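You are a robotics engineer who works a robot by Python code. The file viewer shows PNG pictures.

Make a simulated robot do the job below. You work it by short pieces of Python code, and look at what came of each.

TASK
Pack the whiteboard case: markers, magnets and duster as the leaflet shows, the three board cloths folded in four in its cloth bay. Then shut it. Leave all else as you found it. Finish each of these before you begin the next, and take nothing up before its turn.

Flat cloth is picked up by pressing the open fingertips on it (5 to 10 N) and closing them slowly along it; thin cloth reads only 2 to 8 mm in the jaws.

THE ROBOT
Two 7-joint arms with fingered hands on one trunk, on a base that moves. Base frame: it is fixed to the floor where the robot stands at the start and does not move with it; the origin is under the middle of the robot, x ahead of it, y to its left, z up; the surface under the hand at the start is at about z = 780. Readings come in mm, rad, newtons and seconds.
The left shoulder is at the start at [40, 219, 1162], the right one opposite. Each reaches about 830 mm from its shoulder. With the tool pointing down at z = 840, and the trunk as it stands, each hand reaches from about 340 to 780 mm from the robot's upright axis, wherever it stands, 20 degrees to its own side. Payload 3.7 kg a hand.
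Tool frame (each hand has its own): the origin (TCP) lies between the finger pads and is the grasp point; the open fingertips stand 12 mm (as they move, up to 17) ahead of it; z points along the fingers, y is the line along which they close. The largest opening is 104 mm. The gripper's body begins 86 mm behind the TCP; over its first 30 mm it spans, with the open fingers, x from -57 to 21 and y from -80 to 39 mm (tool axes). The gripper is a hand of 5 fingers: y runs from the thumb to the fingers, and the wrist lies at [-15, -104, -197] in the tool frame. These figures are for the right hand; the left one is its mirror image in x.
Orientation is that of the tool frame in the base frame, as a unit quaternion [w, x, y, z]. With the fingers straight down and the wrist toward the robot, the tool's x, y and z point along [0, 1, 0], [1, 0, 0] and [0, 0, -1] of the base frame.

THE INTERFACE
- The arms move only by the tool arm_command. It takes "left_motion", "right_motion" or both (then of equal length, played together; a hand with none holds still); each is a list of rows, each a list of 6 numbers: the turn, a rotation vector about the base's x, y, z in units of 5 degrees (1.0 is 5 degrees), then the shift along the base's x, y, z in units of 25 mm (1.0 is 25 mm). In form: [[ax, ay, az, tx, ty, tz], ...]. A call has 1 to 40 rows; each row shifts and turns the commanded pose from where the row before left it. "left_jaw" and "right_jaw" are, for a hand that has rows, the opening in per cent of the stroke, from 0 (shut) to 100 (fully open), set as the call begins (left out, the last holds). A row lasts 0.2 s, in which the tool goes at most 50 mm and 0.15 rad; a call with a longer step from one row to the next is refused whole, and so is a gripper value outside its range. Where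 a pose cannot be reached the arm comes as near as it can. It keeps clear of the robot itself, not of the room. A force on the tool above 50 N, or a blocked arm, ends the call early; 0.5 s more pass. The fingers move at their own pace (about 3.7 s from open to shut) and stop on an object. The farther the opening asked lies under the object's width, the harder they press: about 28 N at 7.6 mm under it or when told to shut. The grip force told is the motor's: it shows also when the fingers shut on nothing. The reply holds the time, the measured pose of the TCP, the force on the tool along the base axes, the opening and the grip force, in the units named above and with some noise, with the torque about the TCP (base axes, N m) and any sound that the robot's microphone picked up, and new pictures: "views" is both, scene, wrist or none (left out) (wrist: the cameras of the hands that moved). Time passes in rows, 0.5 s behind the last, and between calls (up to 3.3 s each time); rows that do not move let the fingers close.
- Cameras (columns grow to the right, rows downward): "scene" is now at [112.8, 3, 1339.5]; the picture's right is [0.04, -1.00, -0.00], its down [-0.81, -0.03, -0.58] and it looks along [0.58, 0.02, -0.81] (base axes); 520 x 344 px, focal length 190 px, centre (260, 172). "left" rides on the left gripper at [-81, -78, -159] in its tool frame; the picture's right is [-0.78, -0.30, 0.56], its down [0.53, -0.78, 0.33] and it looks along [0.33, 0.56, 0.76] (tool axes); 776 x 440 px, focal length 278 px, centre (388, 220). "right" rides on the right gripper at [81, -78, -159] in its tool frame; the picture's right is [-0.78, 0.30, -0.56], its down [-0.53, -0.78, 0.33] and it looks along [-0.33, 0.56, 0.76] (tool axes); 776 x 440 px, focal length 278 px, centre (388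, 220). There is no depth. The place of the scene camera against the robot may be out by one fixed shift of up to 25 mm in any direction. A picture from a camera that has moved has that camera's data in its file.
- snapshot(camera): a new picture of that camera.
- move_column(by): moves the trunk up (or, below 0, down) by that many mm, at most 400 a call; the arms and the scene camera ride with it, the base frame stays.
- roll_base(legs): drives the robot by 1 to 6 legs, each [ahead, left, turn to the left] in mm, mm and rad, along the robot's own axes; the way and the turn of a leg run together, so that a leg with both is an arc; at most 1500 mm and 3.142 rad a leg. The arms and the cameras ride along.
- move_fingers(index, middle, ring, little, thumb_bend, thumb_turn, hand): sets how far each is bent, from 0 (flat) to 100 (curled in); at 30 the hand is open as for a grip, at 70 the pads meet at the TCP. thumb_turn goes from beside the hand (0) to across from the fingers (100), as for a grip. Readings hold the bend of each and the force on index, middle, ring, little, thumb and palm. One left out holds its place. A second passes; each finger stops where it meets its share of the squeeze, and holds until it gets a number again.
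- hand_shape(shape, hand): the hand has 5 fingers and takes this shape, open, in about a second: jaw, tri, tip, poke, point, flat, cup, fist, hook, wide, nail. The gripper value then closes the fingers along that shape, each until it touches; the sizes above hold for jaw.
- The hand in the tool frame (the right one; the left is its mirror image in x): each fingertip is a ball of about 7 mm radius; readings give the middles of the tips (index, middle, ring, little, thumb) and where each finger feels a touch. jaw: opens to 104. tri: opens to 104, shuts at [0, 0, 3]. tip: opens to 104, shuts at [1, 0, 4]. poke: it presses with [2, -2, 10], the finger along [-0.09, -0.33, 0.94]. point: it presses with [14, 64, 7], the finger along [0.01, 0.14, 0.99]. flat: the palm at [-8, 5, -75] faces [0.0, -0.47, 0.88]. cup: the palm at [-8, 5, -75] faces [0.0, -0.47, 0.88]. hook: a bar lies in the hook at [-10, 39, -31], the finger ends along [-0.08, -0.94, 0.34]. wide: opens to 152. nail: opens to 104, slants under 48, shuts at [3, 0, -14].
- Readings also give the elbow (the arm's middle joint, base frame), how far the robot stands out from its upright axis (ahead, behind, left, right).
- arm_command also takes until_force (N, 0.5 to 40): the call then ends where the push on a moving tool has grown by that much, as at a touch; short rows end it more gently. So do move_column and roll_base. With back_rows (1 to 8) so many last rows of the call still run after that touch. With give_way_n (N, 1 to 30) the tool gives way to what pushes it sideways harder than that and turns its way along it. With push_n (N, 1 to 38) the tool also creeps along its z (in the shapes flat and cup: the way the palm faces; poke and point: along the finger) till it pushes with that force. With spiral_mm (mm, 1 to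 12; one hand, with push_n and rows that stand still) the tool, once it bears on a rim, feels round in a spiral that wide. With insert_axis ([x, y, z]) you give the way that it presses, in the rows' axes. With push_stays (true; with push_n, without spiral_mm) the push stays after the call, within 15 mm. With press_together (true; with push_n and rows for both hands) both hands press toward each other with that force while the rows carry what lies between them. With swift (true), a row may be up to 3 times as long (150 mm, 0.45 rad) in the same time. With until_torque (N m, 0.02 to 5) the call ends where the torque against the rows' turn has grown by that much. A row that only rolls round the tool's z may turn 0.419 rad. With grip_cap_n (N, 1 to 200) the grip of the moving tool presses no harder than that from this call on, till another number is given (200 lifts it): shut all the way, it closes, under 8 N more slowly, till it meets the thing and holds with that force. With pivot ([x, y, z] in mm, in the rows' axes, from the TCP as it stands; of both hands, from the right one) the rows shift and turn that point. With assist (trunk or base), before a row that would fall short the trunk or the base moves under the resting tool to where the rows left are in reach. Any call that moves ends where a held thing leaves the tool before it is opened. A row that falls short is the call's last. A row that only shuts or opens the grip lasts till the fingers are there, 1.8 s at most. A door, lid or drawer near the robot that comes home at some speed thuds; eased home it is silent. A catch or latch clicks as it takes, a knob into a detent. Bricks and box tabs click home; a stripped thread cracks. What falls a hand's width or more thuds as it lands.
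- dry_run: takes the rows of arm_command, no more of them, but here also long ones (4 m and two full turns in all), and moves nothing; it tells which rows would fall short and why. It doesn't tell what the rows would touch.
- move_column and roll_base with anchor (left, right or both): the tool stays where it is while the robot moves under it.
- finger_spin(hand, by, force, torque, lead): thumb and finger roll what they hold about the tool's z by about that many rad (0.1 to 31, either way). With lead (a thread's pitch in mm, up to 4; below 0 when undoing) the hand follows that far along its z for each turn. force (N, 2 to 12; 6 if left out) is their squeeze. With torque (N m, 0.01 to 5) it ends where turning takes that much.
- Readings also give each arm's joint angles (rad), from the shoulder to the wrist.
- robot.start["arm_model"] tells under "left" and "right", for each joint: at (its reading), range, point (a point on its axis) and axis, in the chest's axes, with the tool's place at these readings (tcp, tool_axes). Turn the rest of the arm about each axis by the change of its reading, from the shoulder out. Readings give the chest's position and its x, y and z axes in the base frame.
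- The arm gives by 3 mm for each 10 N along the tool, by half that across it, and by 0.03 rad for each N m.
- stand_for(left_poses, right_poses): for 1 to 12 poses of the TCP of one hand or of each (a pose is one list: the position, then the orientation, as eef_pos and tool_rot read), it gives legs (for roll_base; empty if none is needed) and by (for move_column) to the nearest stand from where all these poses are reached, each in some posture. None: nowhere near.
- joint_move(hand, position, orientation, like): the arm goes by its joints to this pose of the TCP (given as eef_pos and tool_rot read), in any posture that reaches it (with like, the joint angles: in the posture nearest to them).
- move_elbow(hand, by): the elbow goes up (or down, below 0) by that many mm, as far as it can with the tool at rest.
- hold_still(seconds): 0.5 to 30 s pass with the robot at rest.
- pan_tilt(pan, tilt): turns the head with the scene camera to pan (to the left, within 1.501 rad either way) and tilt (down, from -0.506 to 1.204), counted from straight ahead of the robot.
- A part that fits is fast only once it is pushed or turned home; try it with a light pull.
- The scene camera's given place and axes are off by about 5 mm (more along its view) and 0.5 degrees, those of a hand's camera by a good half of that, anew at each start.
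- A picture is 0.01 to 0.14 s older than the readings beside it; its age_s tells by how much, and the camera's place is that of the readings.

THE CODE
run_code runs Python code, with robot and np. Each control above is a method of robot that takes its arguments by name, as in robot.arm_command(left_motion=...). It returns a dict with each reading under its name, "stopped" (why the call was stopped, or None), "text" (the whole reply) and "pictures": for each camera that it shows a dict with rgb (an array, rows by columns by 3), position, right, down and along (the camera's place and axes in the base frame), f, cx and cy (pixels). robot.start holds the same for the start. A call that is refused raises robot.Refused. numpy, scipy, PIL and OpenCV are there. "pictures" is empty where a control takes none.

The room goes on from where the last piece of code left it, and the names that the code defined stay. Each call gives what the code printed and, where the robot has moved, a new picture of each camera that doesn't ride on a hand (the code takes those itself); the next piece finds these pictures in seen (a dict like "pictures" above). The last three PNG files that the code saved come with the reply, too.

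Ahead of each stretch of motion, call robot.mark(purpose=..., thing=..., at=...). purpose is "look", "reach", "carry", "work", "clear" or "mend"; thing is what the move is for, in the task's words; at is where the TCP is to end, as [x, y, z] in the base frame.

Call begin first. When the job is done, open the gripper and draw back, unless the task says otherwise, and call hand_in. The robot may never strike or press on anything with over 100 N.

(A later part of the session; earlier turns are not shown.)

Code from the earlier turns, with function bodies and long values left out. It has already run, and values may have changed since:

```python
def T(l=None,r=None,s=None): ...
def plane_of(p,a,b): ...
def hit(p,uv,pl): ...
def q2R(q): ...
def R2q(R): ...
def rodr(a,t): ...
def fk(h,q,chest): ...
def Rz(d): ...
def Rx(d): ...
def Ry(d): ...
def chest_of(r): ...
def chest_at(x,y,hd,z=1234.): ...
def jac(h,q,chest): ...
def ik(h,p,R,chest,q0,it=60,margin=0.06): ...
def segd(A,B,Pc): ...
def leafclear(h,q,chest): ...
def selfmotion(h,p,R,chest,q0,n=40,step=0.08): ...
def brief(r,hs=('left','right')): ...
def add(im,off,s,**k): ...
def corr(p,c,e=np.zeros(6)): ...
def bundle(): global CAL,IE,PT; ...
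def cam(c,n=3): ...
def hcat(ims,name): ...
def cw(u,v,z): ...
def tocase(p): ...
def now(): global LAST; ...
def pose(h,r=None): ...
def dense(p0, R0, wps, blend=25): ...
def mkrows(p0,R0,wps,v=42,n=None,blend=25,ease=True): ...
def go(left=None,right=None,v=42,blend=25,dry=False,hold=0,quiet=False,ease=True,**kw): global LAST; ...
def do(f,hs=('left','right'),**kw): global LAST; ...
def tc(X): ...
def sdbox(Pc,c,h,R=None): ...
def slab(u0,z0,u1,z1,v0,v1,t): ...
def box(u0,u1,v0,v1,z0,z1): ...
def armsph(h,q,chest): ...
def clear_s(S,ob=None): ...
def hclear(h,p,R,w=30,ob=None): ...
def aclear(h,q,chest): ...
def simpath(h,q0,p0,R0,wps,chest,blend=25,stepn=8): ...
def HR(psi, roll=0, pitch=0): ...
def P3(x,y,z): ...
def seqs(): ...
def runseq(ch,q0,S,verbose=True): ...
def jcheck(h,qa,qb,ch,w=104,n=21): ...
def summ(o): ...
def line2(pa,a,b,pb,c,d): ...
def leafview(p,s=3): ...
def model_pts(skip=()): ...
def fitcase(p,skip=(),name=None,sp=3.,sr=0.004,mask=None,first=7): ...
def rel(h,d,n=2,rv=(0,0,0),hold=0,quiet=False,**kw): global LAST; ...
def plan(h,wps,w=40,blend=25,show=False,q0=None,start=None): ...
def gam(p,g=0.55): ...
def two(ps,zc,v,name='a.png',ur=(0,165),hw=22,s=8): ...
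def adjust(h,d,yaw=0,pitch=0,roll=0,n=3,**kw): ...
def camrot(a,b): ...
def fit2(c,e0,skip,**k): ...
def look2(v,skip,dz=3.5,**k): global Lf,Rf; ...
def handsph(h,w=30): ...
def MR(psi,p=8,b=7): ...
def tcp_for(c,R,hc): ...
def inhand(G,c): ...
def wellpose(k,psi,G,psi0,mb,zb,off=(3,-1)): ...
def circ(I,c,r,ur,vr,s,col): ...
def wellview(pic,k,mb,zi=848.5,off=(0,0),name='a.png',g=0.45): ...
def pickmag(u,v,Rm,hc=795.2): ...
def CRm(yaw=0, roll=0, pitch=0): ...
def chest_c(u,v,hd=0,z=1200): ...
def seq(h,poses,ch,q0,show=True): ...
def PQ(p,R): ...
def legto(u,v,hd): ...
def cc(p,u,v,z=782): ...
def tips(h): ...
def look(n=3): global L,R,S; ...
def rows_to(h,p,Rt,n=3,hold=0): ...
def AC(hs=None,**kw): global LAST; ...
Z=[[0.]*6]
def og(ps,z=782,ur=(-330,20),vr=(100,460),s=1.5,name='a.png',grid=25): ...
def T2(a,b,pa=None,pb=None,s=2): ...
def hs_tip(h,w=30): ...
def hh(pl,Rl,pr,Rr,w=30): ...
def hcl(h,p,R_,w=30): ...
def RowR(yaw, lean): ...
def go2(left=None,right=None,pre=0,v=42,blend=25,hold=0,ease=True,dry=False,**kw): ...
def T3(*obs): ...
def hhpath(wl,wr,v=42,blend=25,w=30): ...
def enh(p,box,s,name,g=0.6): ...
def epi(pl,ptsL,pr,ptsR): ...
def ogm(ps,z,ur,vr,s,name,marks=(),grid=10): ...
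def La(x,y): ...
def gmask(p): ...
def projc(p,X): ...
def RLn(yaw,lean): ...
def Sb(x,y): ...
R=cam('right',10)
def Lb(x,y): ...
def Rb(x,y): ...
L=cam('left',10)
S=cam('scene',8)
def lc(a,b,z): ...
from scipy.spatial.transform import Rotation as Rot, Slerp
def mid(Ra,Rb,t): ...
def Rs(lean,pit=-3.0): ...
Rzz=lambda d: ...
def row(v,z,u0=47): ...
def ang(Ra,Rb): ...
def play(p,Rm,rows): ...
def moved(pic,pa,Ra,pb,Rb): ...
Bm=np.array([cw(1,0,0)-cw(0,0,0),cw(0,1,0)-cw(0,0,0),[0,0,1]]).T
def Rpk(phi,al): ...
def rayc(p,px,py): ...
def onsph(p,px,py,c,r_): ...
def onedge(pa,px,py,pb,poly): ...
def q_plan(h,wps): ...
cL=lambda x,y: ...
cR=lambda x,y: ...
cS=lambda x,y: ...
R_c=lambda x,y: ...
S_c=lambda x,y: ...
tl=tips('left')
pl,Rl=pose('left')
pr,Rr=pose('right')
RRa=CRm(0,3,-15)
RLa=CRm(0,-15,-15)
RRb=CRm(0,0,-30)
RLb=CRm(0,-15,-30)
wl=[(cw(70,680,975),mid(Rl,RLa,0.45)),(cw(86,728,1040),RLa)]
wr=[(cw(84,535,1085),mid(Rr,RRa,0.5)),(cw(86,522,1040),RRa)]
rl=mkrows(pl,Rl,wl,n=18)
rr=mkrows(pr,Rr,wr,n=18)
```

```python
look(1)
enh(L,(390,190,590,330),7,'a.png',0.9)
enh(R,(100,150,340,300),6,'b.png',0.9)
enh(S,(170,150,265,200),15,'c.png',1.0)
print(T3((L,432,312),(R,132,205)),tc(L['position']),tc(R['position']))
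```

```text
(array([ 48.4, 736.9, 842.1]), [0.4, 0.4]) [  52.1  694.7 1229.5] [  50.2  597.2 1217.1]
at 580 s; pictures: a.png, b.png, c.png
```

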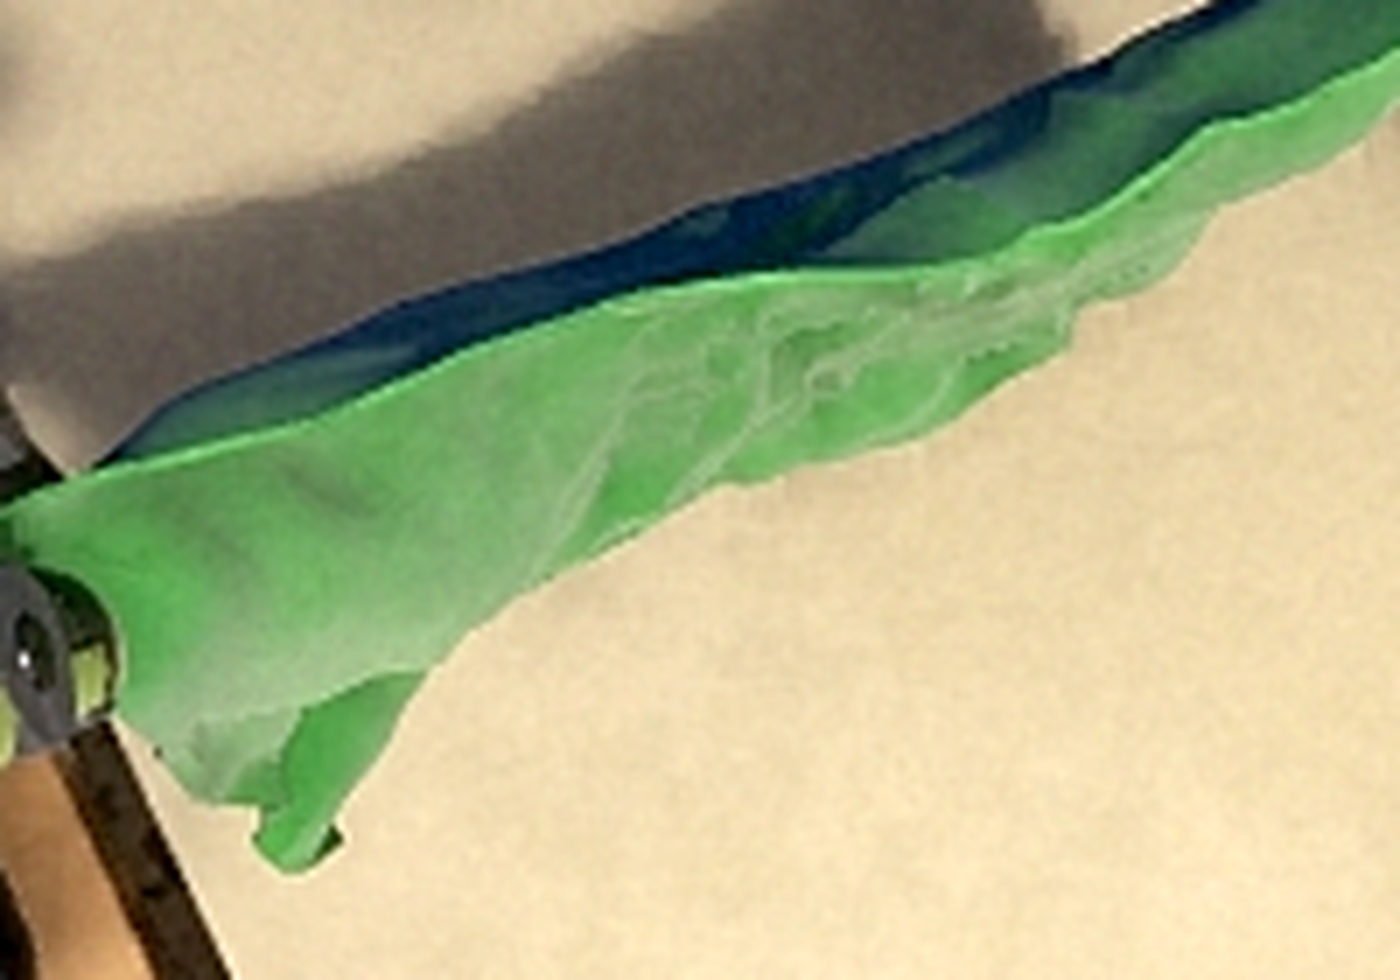

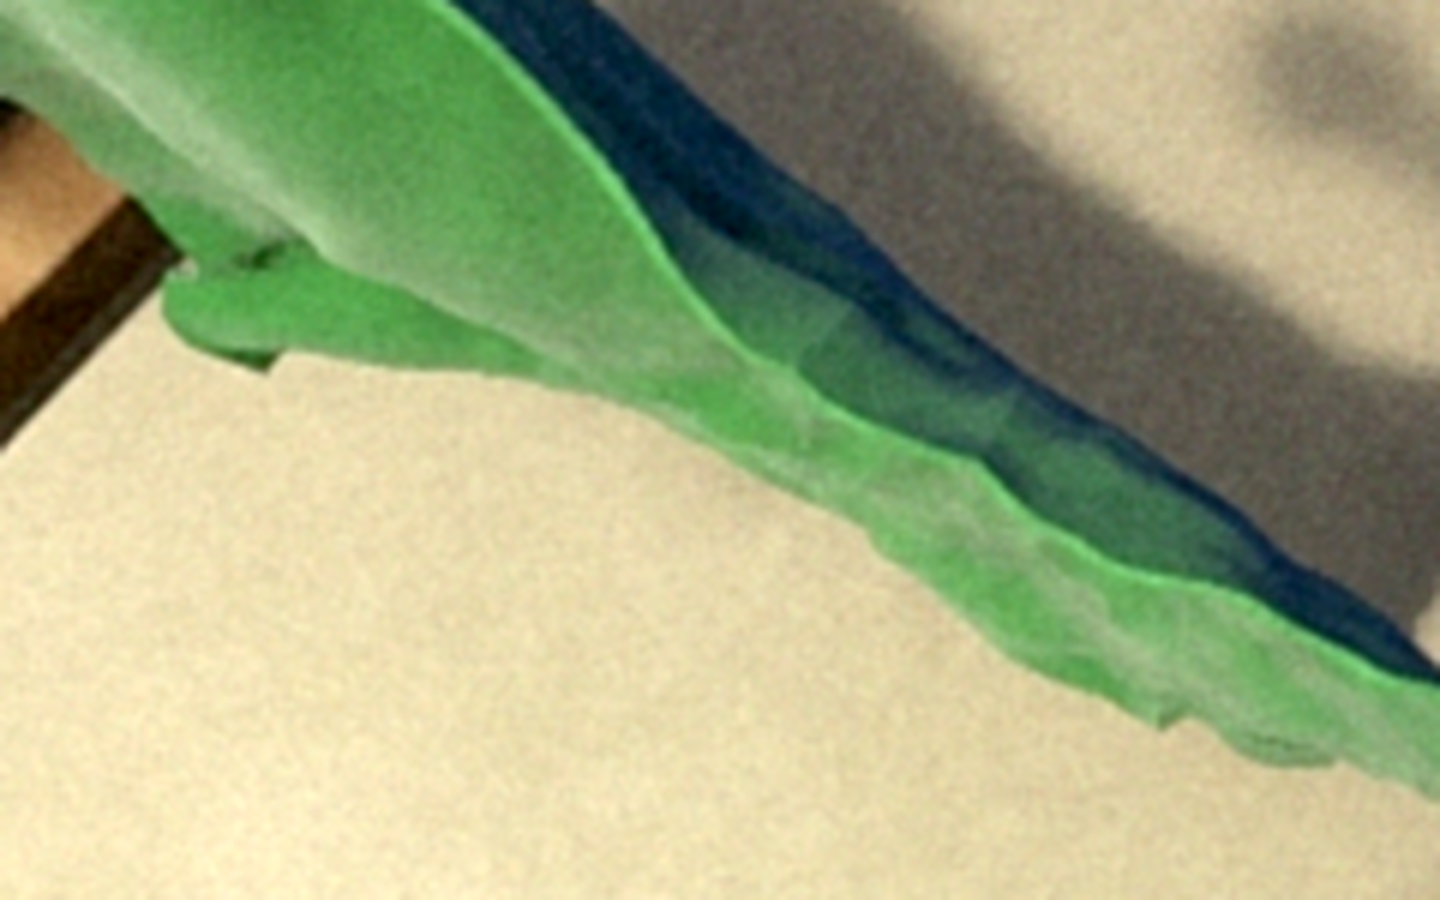

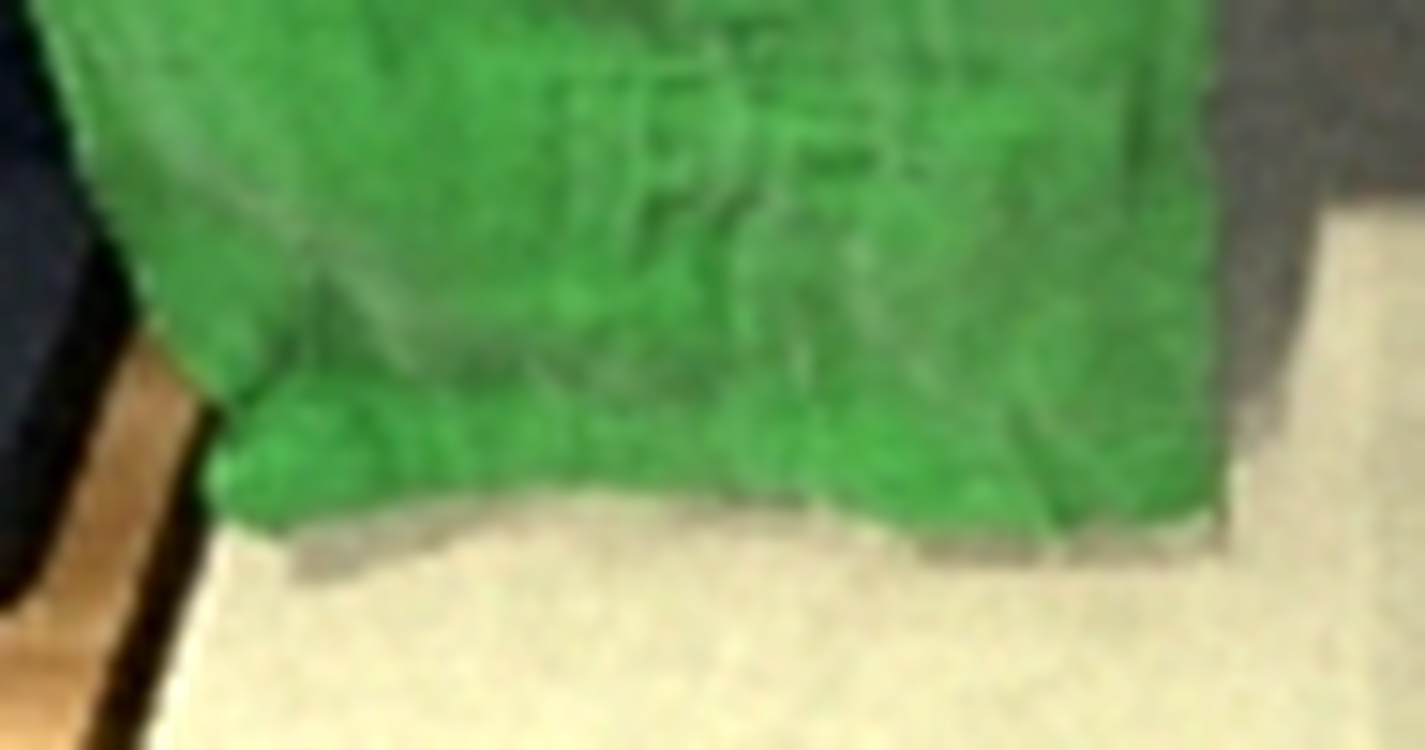

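```python
def onu(p,px,py,u0):
    o,d_=rayc(p,px,py);return o+d_*(u0-o[0])/d_[0]
for x_,y_ in ((600,490),(950,535),(1220,510),(280,540)):
    print([onu(S,170+x_/15,150+y_/15-1,u0).round(0) for u0 in (55,70,85)])
for x_,y_ in ((720,485),(900,440),(1070,345),(1210,215)):
    print('L',[cc(L,390+x_/7,190+y_/7,z0).round(0) for z0 in (810,840)])
ps=[cam('scene',1) for _ in range(4)]
from PIL import Image
ims=[Image.fromarray(np.asarray(p_['rgb']).clip(0,255).astype('uint8')).crop((155,115,265,200)).resize((770,595),Image.BICUBIC) for p_ in ps]
im=Image.new('RGB',(1540,1190))
for i,q_ in enumerate(ims): im.paste(q_,((i%2)*770,(i//2)*595))
im.save('a.png')
```

```text
[array([ 55., 649., 838.]), array([ 70., 657., 814.]), array([ 85., 666., 791.])]
[array([ 55., 571., 823.]), array([ 70., 575., 799.]), array([ 85., 580., 775.])]
[array([ 55., 507., 838.]), array([ 70., 509., 814.]), array([ 85., 511., 790.])]
[array([ 55., 731., 812.]), array([ 70., 743., 787.]), array([ 85., 755., 762.])]
L [array([ 73., 629., 810.]), array([ 72., 634., 840.])]
L [array([ 65., 594., 810.]), array([ 64., 601., 840.])]
L [array([ 66., 556., 810.]), array([ 65., 566., 840.])]
L [array([ 76., 520., 810.]), array([ 74., 532., 840.])]
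at 580 s; pictures: a.png
```

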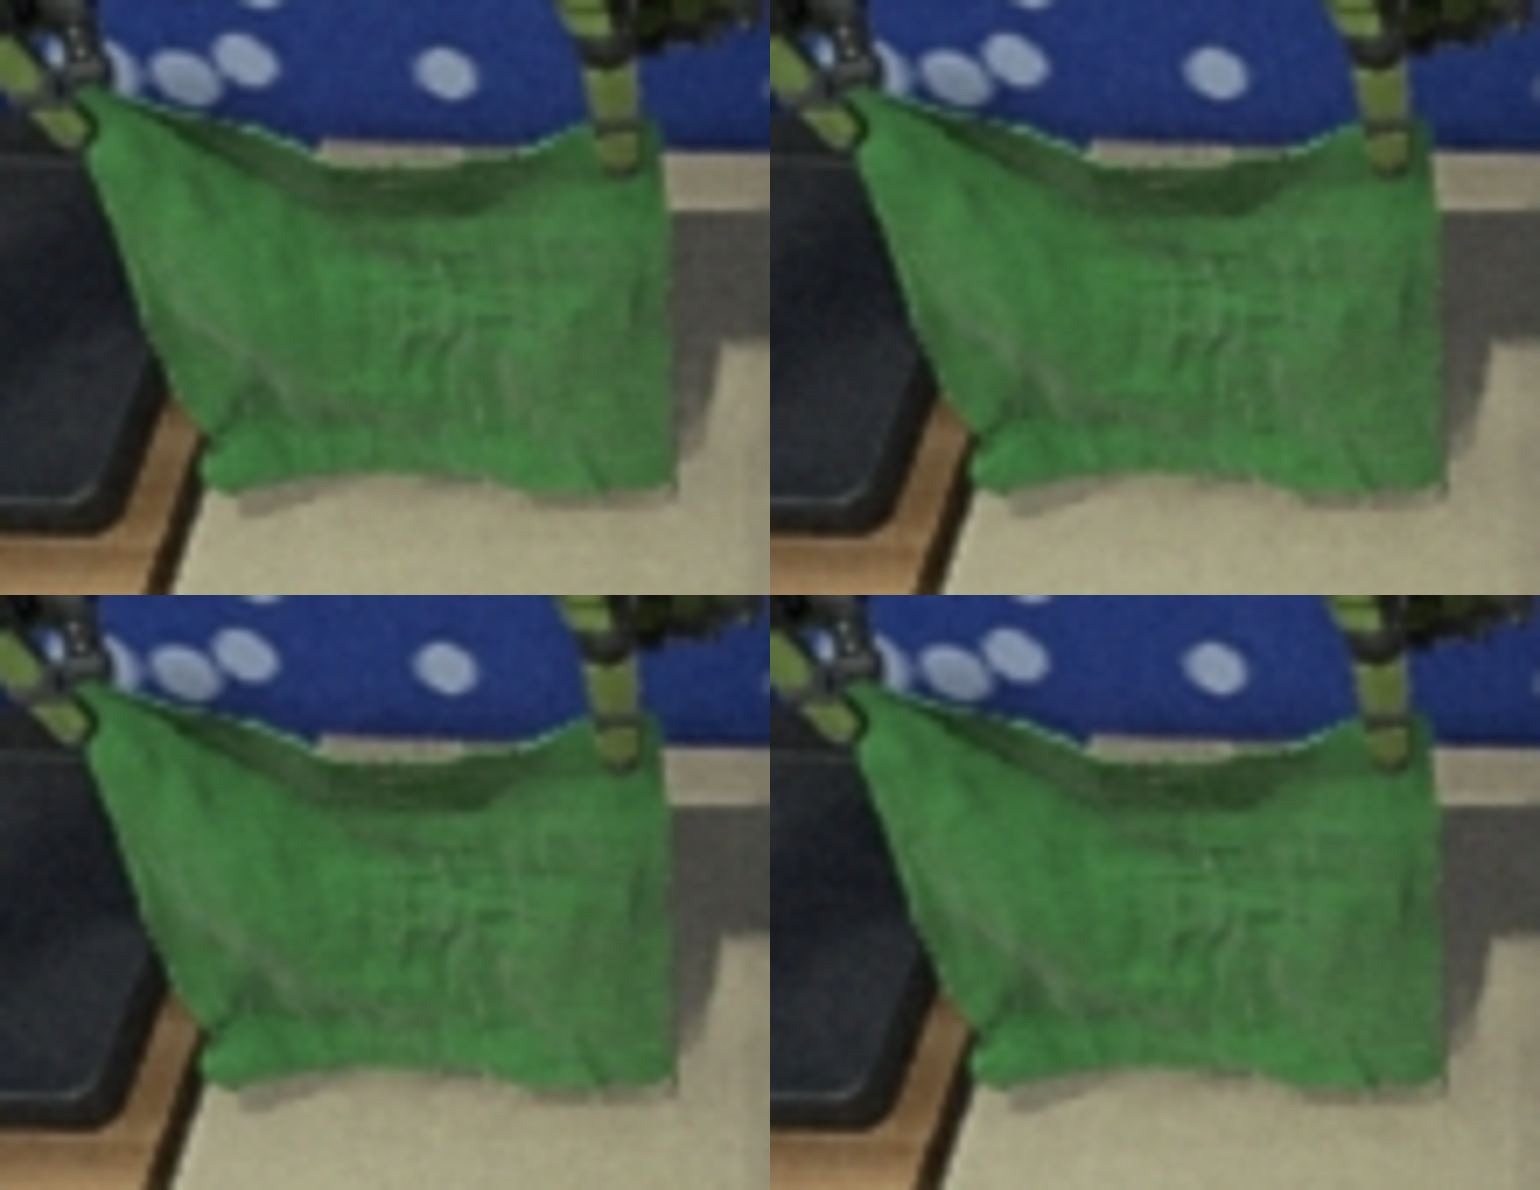

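```python
RRa=CRm(0,3,-5);RLa=CRm(0,-15,-5)
wl=[(cw(20,732,1036),RLa),(cw(0,733,1020),RLa),(cw(20,733,1000),RLa),(cw(122,733,901),RLa)]
wr=[(cw(20,520,1036),RRa),(cw(0,519,1020),RRa),(cw(20,519,1000),RRa),(cw(122,519,901),RRa)]
RRb=CRm(0,2,22);RLb=CRm(0,-15,22)
plan('left',wl+[(cw(15,733,803),RLb)]);plan('right',wr+[(cw(15,519,803),RRb)]);print(hhpath(wl,wr))
robot.mark(purpose='work',thing='green board cloth',at=[float(x) for x in wr[-1][0]])
r=go2(wl,wr,v=13,blend=10)
look(2)
og([L,R,S],783,(-80,200),(470,790),1.6,'c.png')
```

```text
left fail 0 arm (245.9, 'wallB', 17) hand (169.5, 'wallB', 15) @26/43 lim 0.30 j4 jump 0.13 min|q6| 0.59 q [0.75, 1.26, -1.64, 2.08, -0.55, -0.76, 2.18] elbow [ 365. 1022. 1108.]
right fail 0 arm (117.2, 'lwall', 15) hand (30.4, 'lwall', 9) @42/43 lim 0.35 j6 jump 0.07 min|q6| 1.31 q [1.15, 0.09, -2.04, 1.81, 0.05, -1.65, 2.08] elbow [ 487.  257. 1056.]
[36.8, 38.2, 40.2, 40.4, 40.4, 40.4, 40.4, 40.4]
t=584.4 stopped=None base=[189.2, 522.2, -0.114] chest=[192.6, 522.9, 1193.6]
 left pos=[744.1, 726.6, 900.7] F=[0.2, 0.2, -0.2] w=0.0 gf=4.5 ff=[0.0, 0.1, 0.0, 0.1, 0.0, 0.0] elbow=[449.0, 984.9, 1182.0] q=[1.527, 1.084, -1.826, 1.737, 1.255, -0.709, 0.881]
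 right pos=[718.7, 513.8, 900.8] F=[-0.2, -0.3, -0.1] w=0.0 gf=4.5 ff=[0.1, 0.0, 0.0, 0.1, 0.1, 0.1] elbow=[510.0, 230.0, 1145.1] q=[1.421, 0.169, -1.656, 1.497, 0.876, -1.302, 1.464]
 extra: {"left joints allow a turn about the tool's z of": [2.094, -2.793], "right joints allow a turn about the tool's z of": [1.396, -2.094]}
at 585 s; pictures: scene, l.png, r.png, c.png
```

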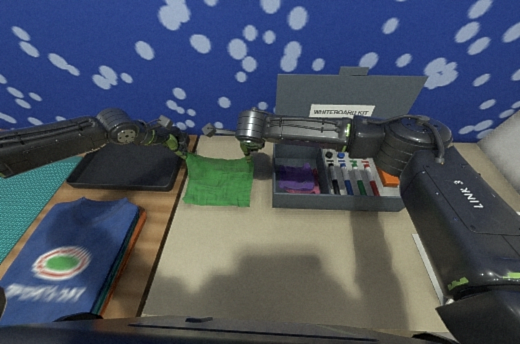

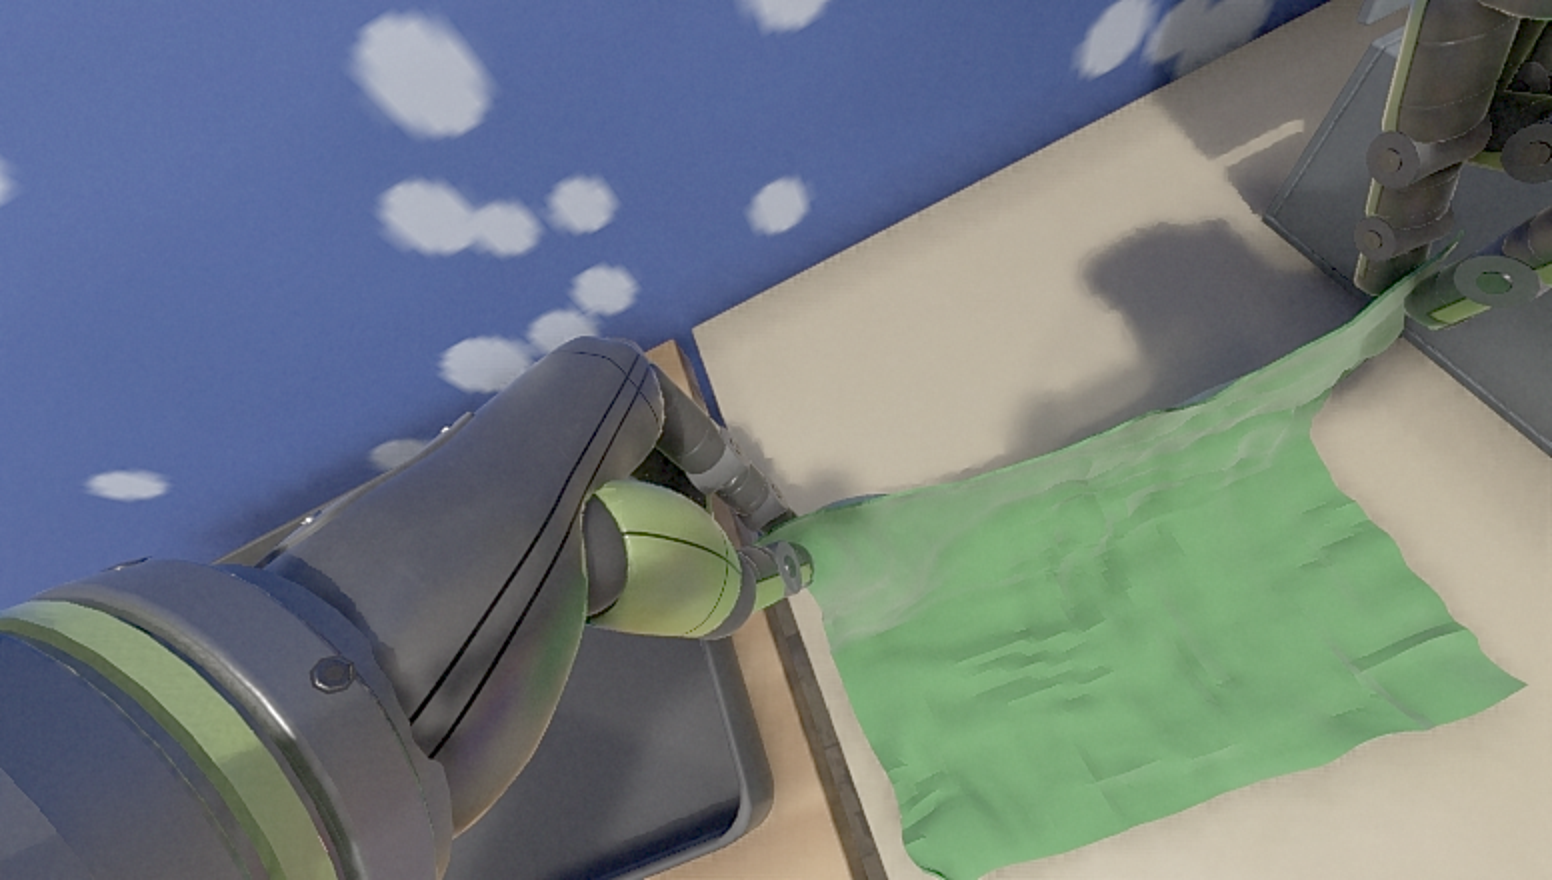

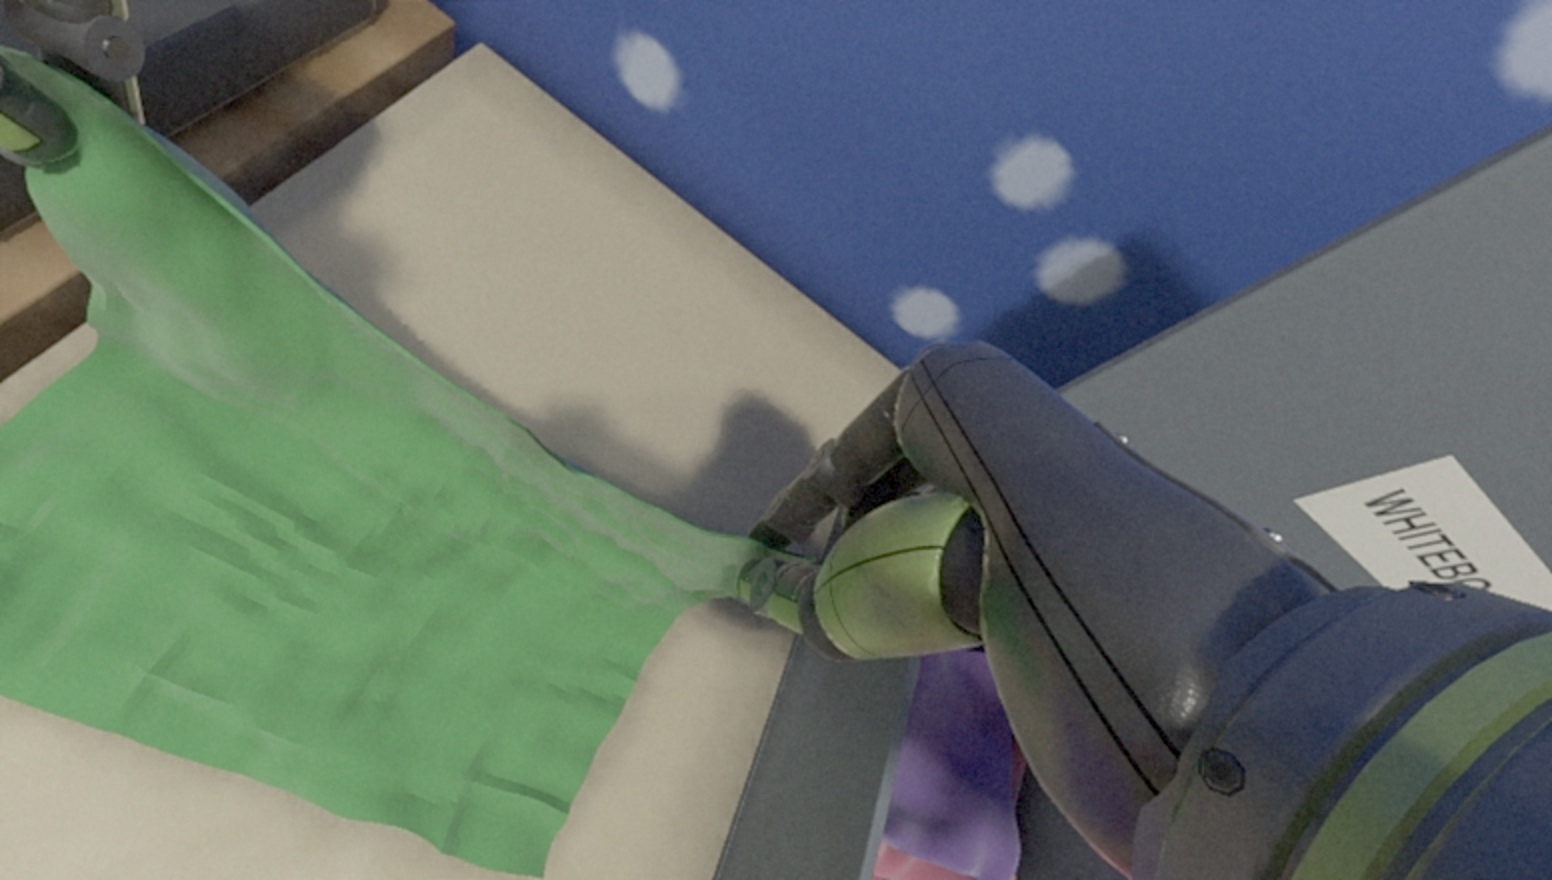

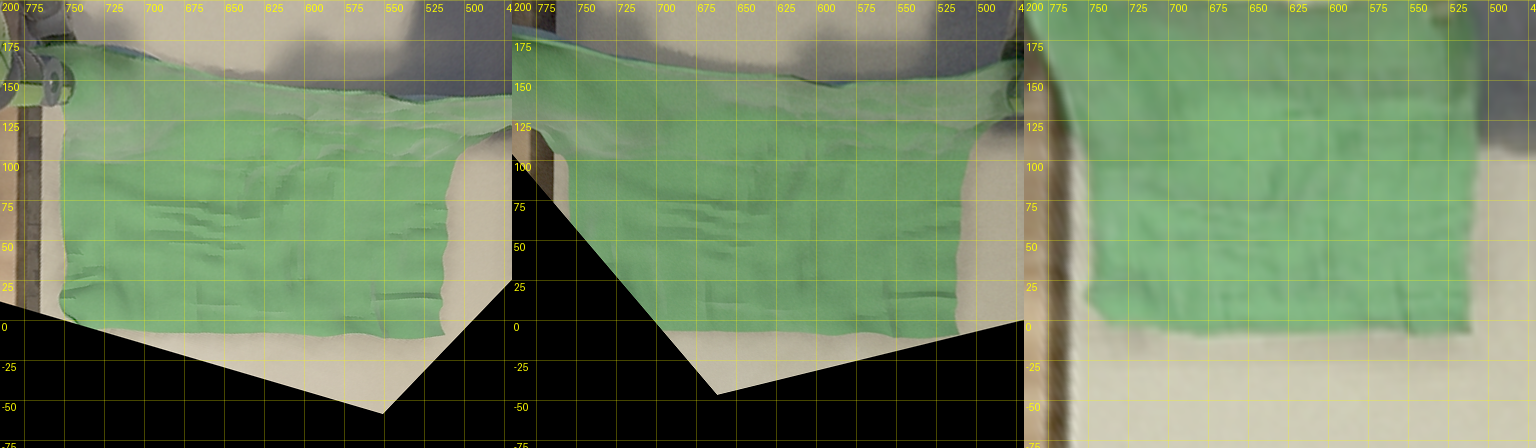

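```python
wl=[(cw(72,737,860),mid(RLa,RLb,0.5)),(cw(15,739,806),RLb)]
wr=[(cw(70,523,860),mid(RRa,RRb,0.5)),(cw(12,525,806),RRb)]
plan('left',wl);plan('right',wr);print(hhpath(wl,wr))
robot.mark(purpose='work',thing='green board cloth',at=[float(x) for x in wr[-1][0]])
r=go2(wl,wr,v=15)
look(2)
print(tips('left')[[0,4]],tips('right')[[0,4]])
og([L,R,S],787,(-80,200),(470,790),1.6,'c.png')
```

```text
left fail 0 arm (243.2, 'wallB', 17) hand (159.5, 'wallB', 15) @0/17 lim 0.43 j4 jump 0.13 min|q6| 0.59 q [0.76, 1.28, -1.65, 2.08, -0.55, -0.74, 2.19] elbow [ 362. 1025. 1113.]
right fail 0 arm (121.2, 'front', 15) hand (36.6, 'lwall', 9) @16/17 lim 0.34 j6 jump 0.05 min|q6| 1.30 q [1.15, 0.07, -2.04, 1.81, 0.07, -1.67, 2.08] elbow [ 489.  264. 1057.]
[38.9, 35.9, 32.4, 28.4, 25.0, 23.4]
t=587.6 stopped=None base=[189.1, 522.2, -0.114] chest=[190.9, 523.2, 1193.8]
 left pos=[637.0, 743.9, 806.9] F=[0.6, 0.4, -0.3] w=0.0 gf=5.4 ff=[0.0, 0.0, 0.1, 0.0, 0.0, 0.0] elbow=[358.9, 1022.9, 1113.9] q=[0.74, 1.288, -1.627, 2.087, -0.548, -0.74, 2.19]
 right pos=[610.5, 532.3, 806.0] F=[-1.0, -0.1, 0.3] w=0.0 gf=4.8 ff=[0.1, 0.0, 0.1, 0.1, 0.1, 0.1] elbow=[488.9, 261.1, 1058.1] q=[1.157, 0.072, -2.042, 1.81, 0.072, -1.669, 2.082]
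 extra: {"left joints allow a turn about the tool's z of": [0.524, -2.269], "right joints allow a turn about the tool's z of": [1.222, -3.491]}
[[ 20.8 736.7 803.9]
 [  8.5 737.9 800.5]] [[ 17.1 527.1 803.4]
 [  4.5 524.1 799.1]]
at 588 s; pictures: scene, l.png, r.png, c.png
```

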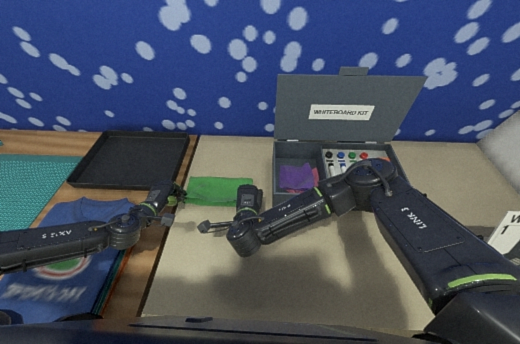

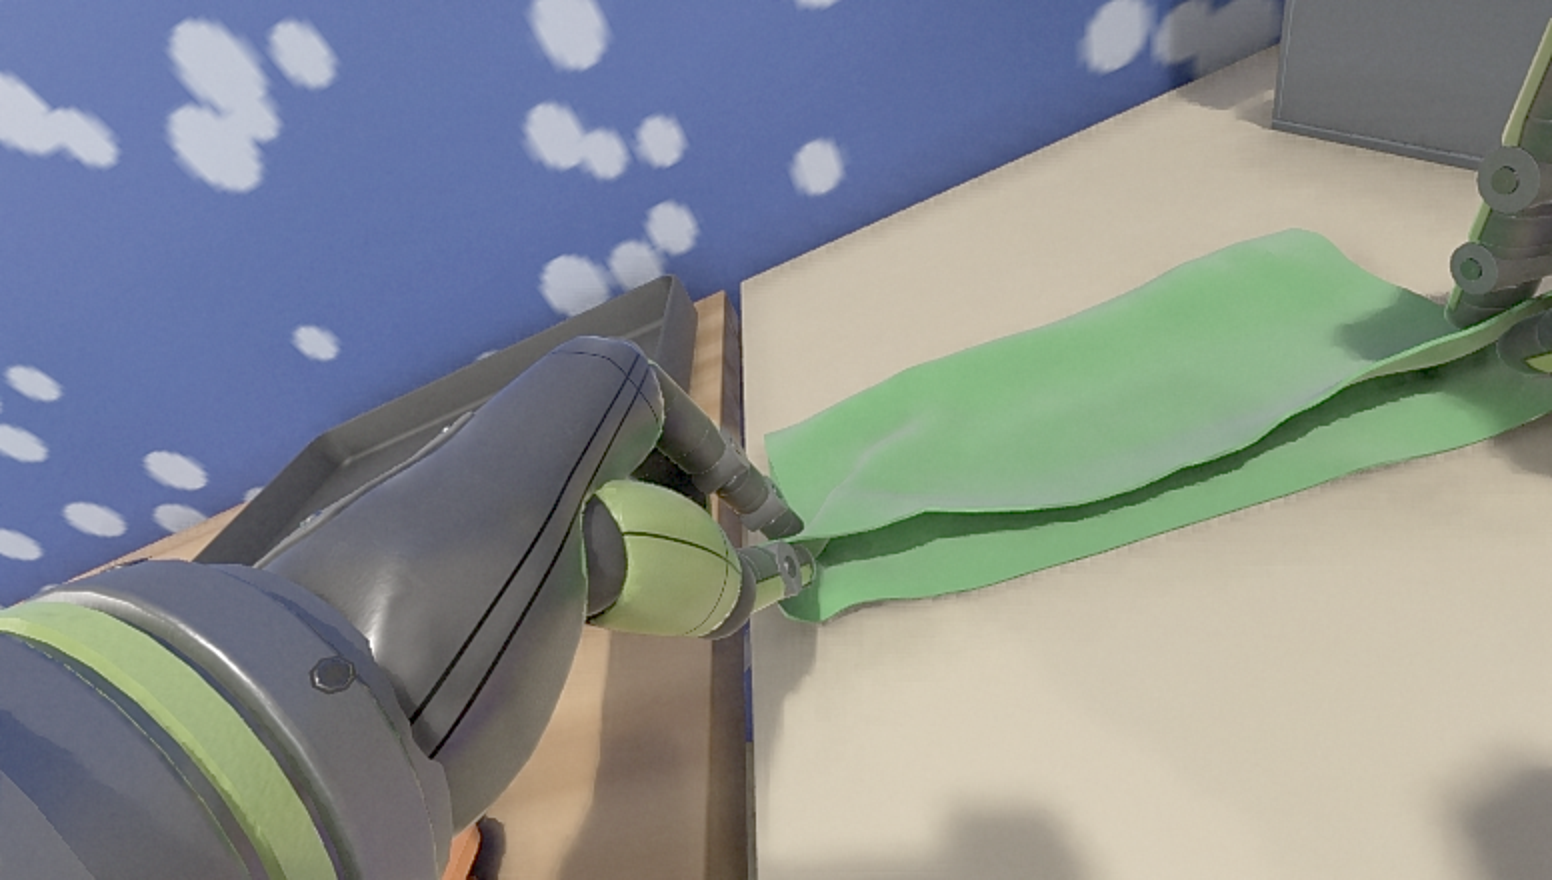

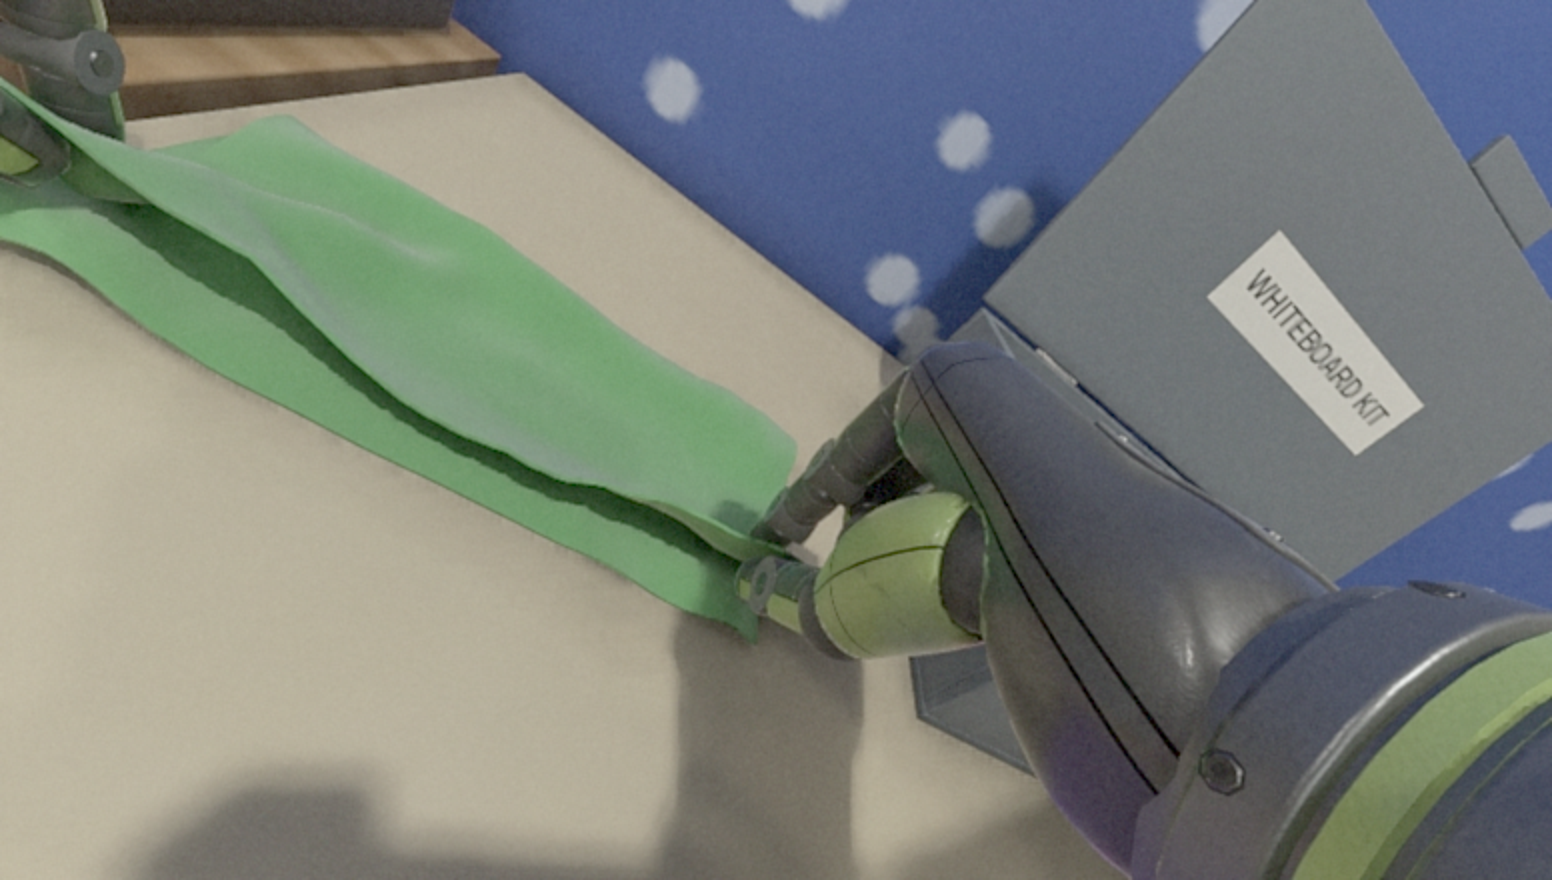

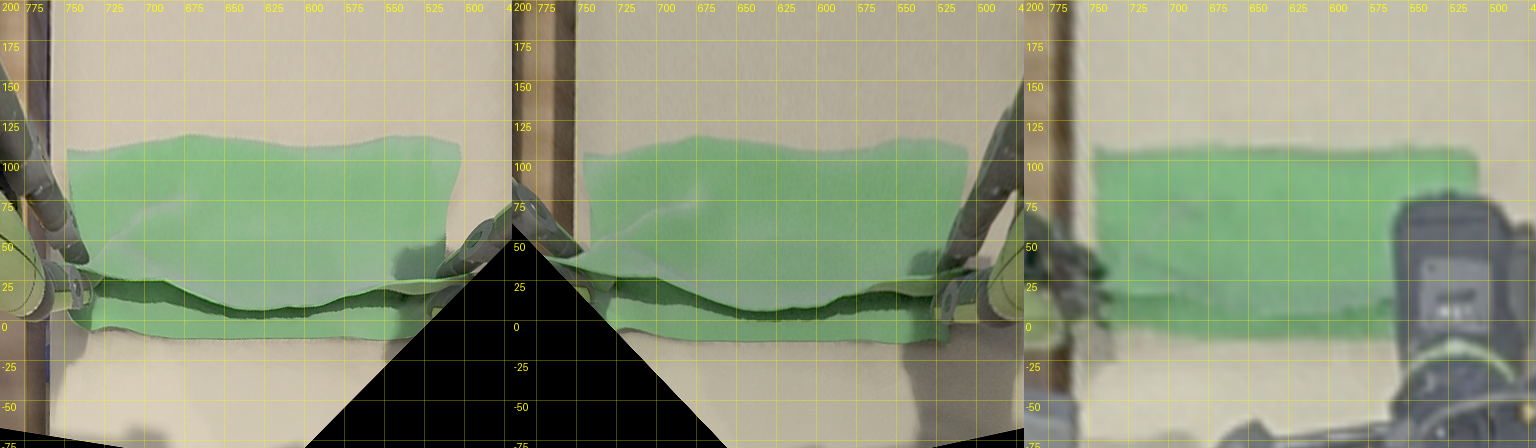

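```python
pl,Rl=pose('left');pr,Rr=pose('right')
s_=Bm@np.array([-3.5,0,-0.7])/25
r=AC(left_motion=[[0,0,0,*map(float,s_)]]*2,right_motion=[[0,0,0,*map(float,s_)]]*2)
pl,Rl=pose('left');pr,Rr=pose('right')
RNg=Rot.from_rotvec(np.radians(-3)*Bm[:,0]).as_matrix()@RowR(-91,14);RFg=RowR(88,0)
wl=[(cw(-8,742,835),Rl),(cw(-5,730,862),mid(Rl,RNg,0.45)),(cw(8,670,850),RNg),(cw(11,630,815),RNg)]
wr=[(cw(-10,525,835),Rr),(cw(45,545,875),mid(Rr,RFg,0.5)),(cw(90,590,850),RFg),(cw(93,630,815),RFg)]
plan('left',wl);plan('right',wr);print(hhpath(wl,wr))
```

```text
t=588.3 stopped=None base=[189.1, 522.2, -0.114] chest=[190.8, 523.2, 1193.8]
 left pos=[629.5, 744.7, 804.7] F=[0.6, 0.3, -0.3] w=0.0 gf=5.1 ff=[0.0, 0.0, 0.1, 0.0, 0.0, 0.1] elbow=[355.9, 1024.9, 1114.9] q=[0.719, 1.297, -1.628, 2.1, -0.574, -0.75, 2.206]
 right pos=[602.9, 533.5, 804.9] F=[-0.7, 0.2, 0.2] w=0.0 gf=4.9 ff=[0.0, 0.1, 0.0, 0.1, 0.0, 0.0] elbow=[486.9, 263.0, 1055.0] q=[1.145, 0.066, -2.046, 1.82, 0.065, -1.688, 2.086]
 extra: {"left joints allow a turn about the tool's z of": [0.524, -2.269], "right joints allow a turn about the tool's z of": [0.698, -6.283]}
left fail 0 arm (287.5, 'lwall', 17) hand (148.5, 'lwall', 15) @64/65 lim 0.01 j3 jump 0.16 min|q6| 0.00 q [1.73, 0.81, -2.49, 1.85, -0.5, 0.18, 1.38] elbow [ 503.  932. 1215.]
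right fail 0 arm (97.7, 'lwall', 17) hand (36.7, 'front', 9) @0/62 lim 0.01 j3 jump 0.20 min|q6| 0.03 q [1.57, -0.3, -2.56, 0.82, 0.07, 0.55, 1.8] elbow [ 512.  373. 1179.]
[25.7, 38.7, 57.4, 78.3, 100.7, 124.0, 134.0, 123.4, 109.0, 95.8, 85.2, 72.6, 55.8, 40.6, 26.1, 20.5, 23.5]
at 588 s; pictures: scene
```

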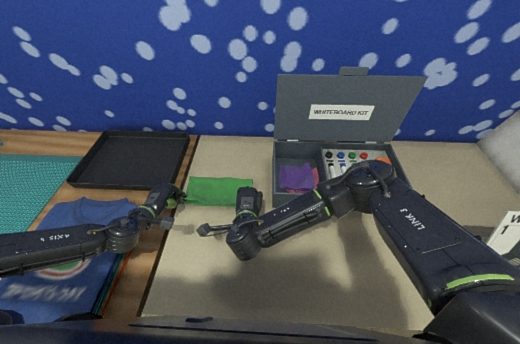

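```python
for p1 in (-8,-18):
    wl=[(cw(-6,742,835),CRm(0,-15,17)),(cw(5,738,862),CRm(-20,-10,p1)),(cw(8,700,858),CRm(-60,0,p1/2)),(cw(10,660,845),RNg),(cw(11,630,815),RNg)]
    wr=[(cw(-8,525,835),CRm(0,2,17)),(cw(35,535,872),CRm(18,0,p1)),(cw(70,560,872),CRm(58,0,p1/2)),(cw(92,600,850),RFg),(cw(93,630,815),RFg)]
    plan('left',wl);plan('right',wr);print(hhpath(wl,wr))
```

```text
left fail 0 arm (288.4, 'lwall', 19) hand (148.6, 'lwall', 15) @72/73 lim 0.32 j4 jump 0.09 min|q6| 0.52 q [1.23, 1.01, -1.77, 1.85, 1.73, -0.52, -1.09] elbow [ 453.  975. 1127.]
right fail 0 arm (101.5, 'lid', 19) hand (36.7, 'front', 9) @0/68 lim 0.29 j2 jump 0.07 min|q6| 0.74 q [1.21, -0.11, -1.59, 0.82, 1.75, -0.83, -0.8] elbow [ 500.  322. 1084.]
[27.5, 35.3, 41.9, 47.2, 50.9, 52.5, 59.4, 69.6, 81.7, 91.3, 80.9, 72.6, 60.2, 44.9, 31.2, 23.5, 22.0, 20.7, 23.5]
left fail 0 arm (288.4, 'lwall', 19) hand (148.6, 'lwall', 15) @78/79 lim 0.31 j4 jump 0.09 min|q6| 0.53 q [1.2, 1.02, -1.74, 1.85, 1.72, -0.53, -1.08] elbow [ 451.  975. 1124.]
right fail 0 arm (101.5, 'lid', 19) hand (36.7, 'front', 9) @0/74 lim 0.29 j2 jump 0.06 min|q6| 0.86 q [1.17, -0.11, -1.51, 0.82, 1.66, -0.87, -0.79] elbow [ 497.  322. 1075.]
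[27.5, 33.8, 37.7, 39.9, 40.2, 38.6, 34.9, 37.4, 45.5, 56.4, 69.7, 71.6, 63.1, 52.6, 38.0, 27.2, 22.0, 21.8, 20.7, 23.5]
at 588 s; pictures: none, as the robot has not moved
```

```python
p1=-8
wl=[(cw(-6,742,835),CRm(0,-15,17)),(cw(5,738,862),CRm(-20,-10,p1)),(cw(8,700,858),CRm(-60,0,p1/2)),(cw(10,660,845),RNg),(cw(11,630,815),RNg)]
wr=[(cw(-8,525,835),CRm(0,2,17)),(cw(35,535,872),CRm(18,0,p1)),(cw(70,560,872),CRm(58,0,p1/2)),(cw(92,600,850),RFg),(cw(93,630,815),RFg)]
robot.mark(purpose='reach',thing='green board cloth',at=[float(x) for x in wr[-1][0]])
r=go2(wl,wr,v=30,pre=2,left_jaw=34,right_jaw=34)
look(2)
tl=tips('left');tr=tips('right');print(tl[[0,4]],tr[[0,4]])
ogm([L,R,S],786,(-60,140),(490,770),1.85,'c.png',[tl[0],tl[4],tr[0],tr[4]])
```

```text
t=595.4 stopped=None base=[189.1, 522.2, -0.114] chest=[192.4, 523.1, 1194.2]
 left pos=[621.6, 636.9, 815.1] F=[0.2, 0.4, -0.3] w=36.4 gf=0.0 ff=[0.0, 0.0, 0.0, 0.0, 0.1, 0.1] elbow=[452.9, 973.9, 1131.1] q=[1.237, 1.023, -1.789, 1.869, 1.726, -0.503, -1.084]
 right pos=[703.5, 627.8, 815.3] F=[0.3, -0.2, 0.4] w=37.1 gf=0.0 ff=[0.0, 0.0, 0.0, 0.0, 0.0, 0.0] elbow=[501.1, 318.0, 1083.2] q=[1.206, -0.105, -1.576, 0.834, 1.728, -0.841, -0.778]
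 extra: {"left joints allow a turn about the tool's z of": [3.491, -0.175], "right joints allow a turn about the tool's z of": [0.349, -0.349]}
[[ 11.6 605.4 812.4]
 [ 12.8 655.8 810.9]] [[ 94.6 655.2 810.9]
 [ 92.6 604.8 812.7]]
at 595 s; pictures: scene, l.png, r.png, c.png
```

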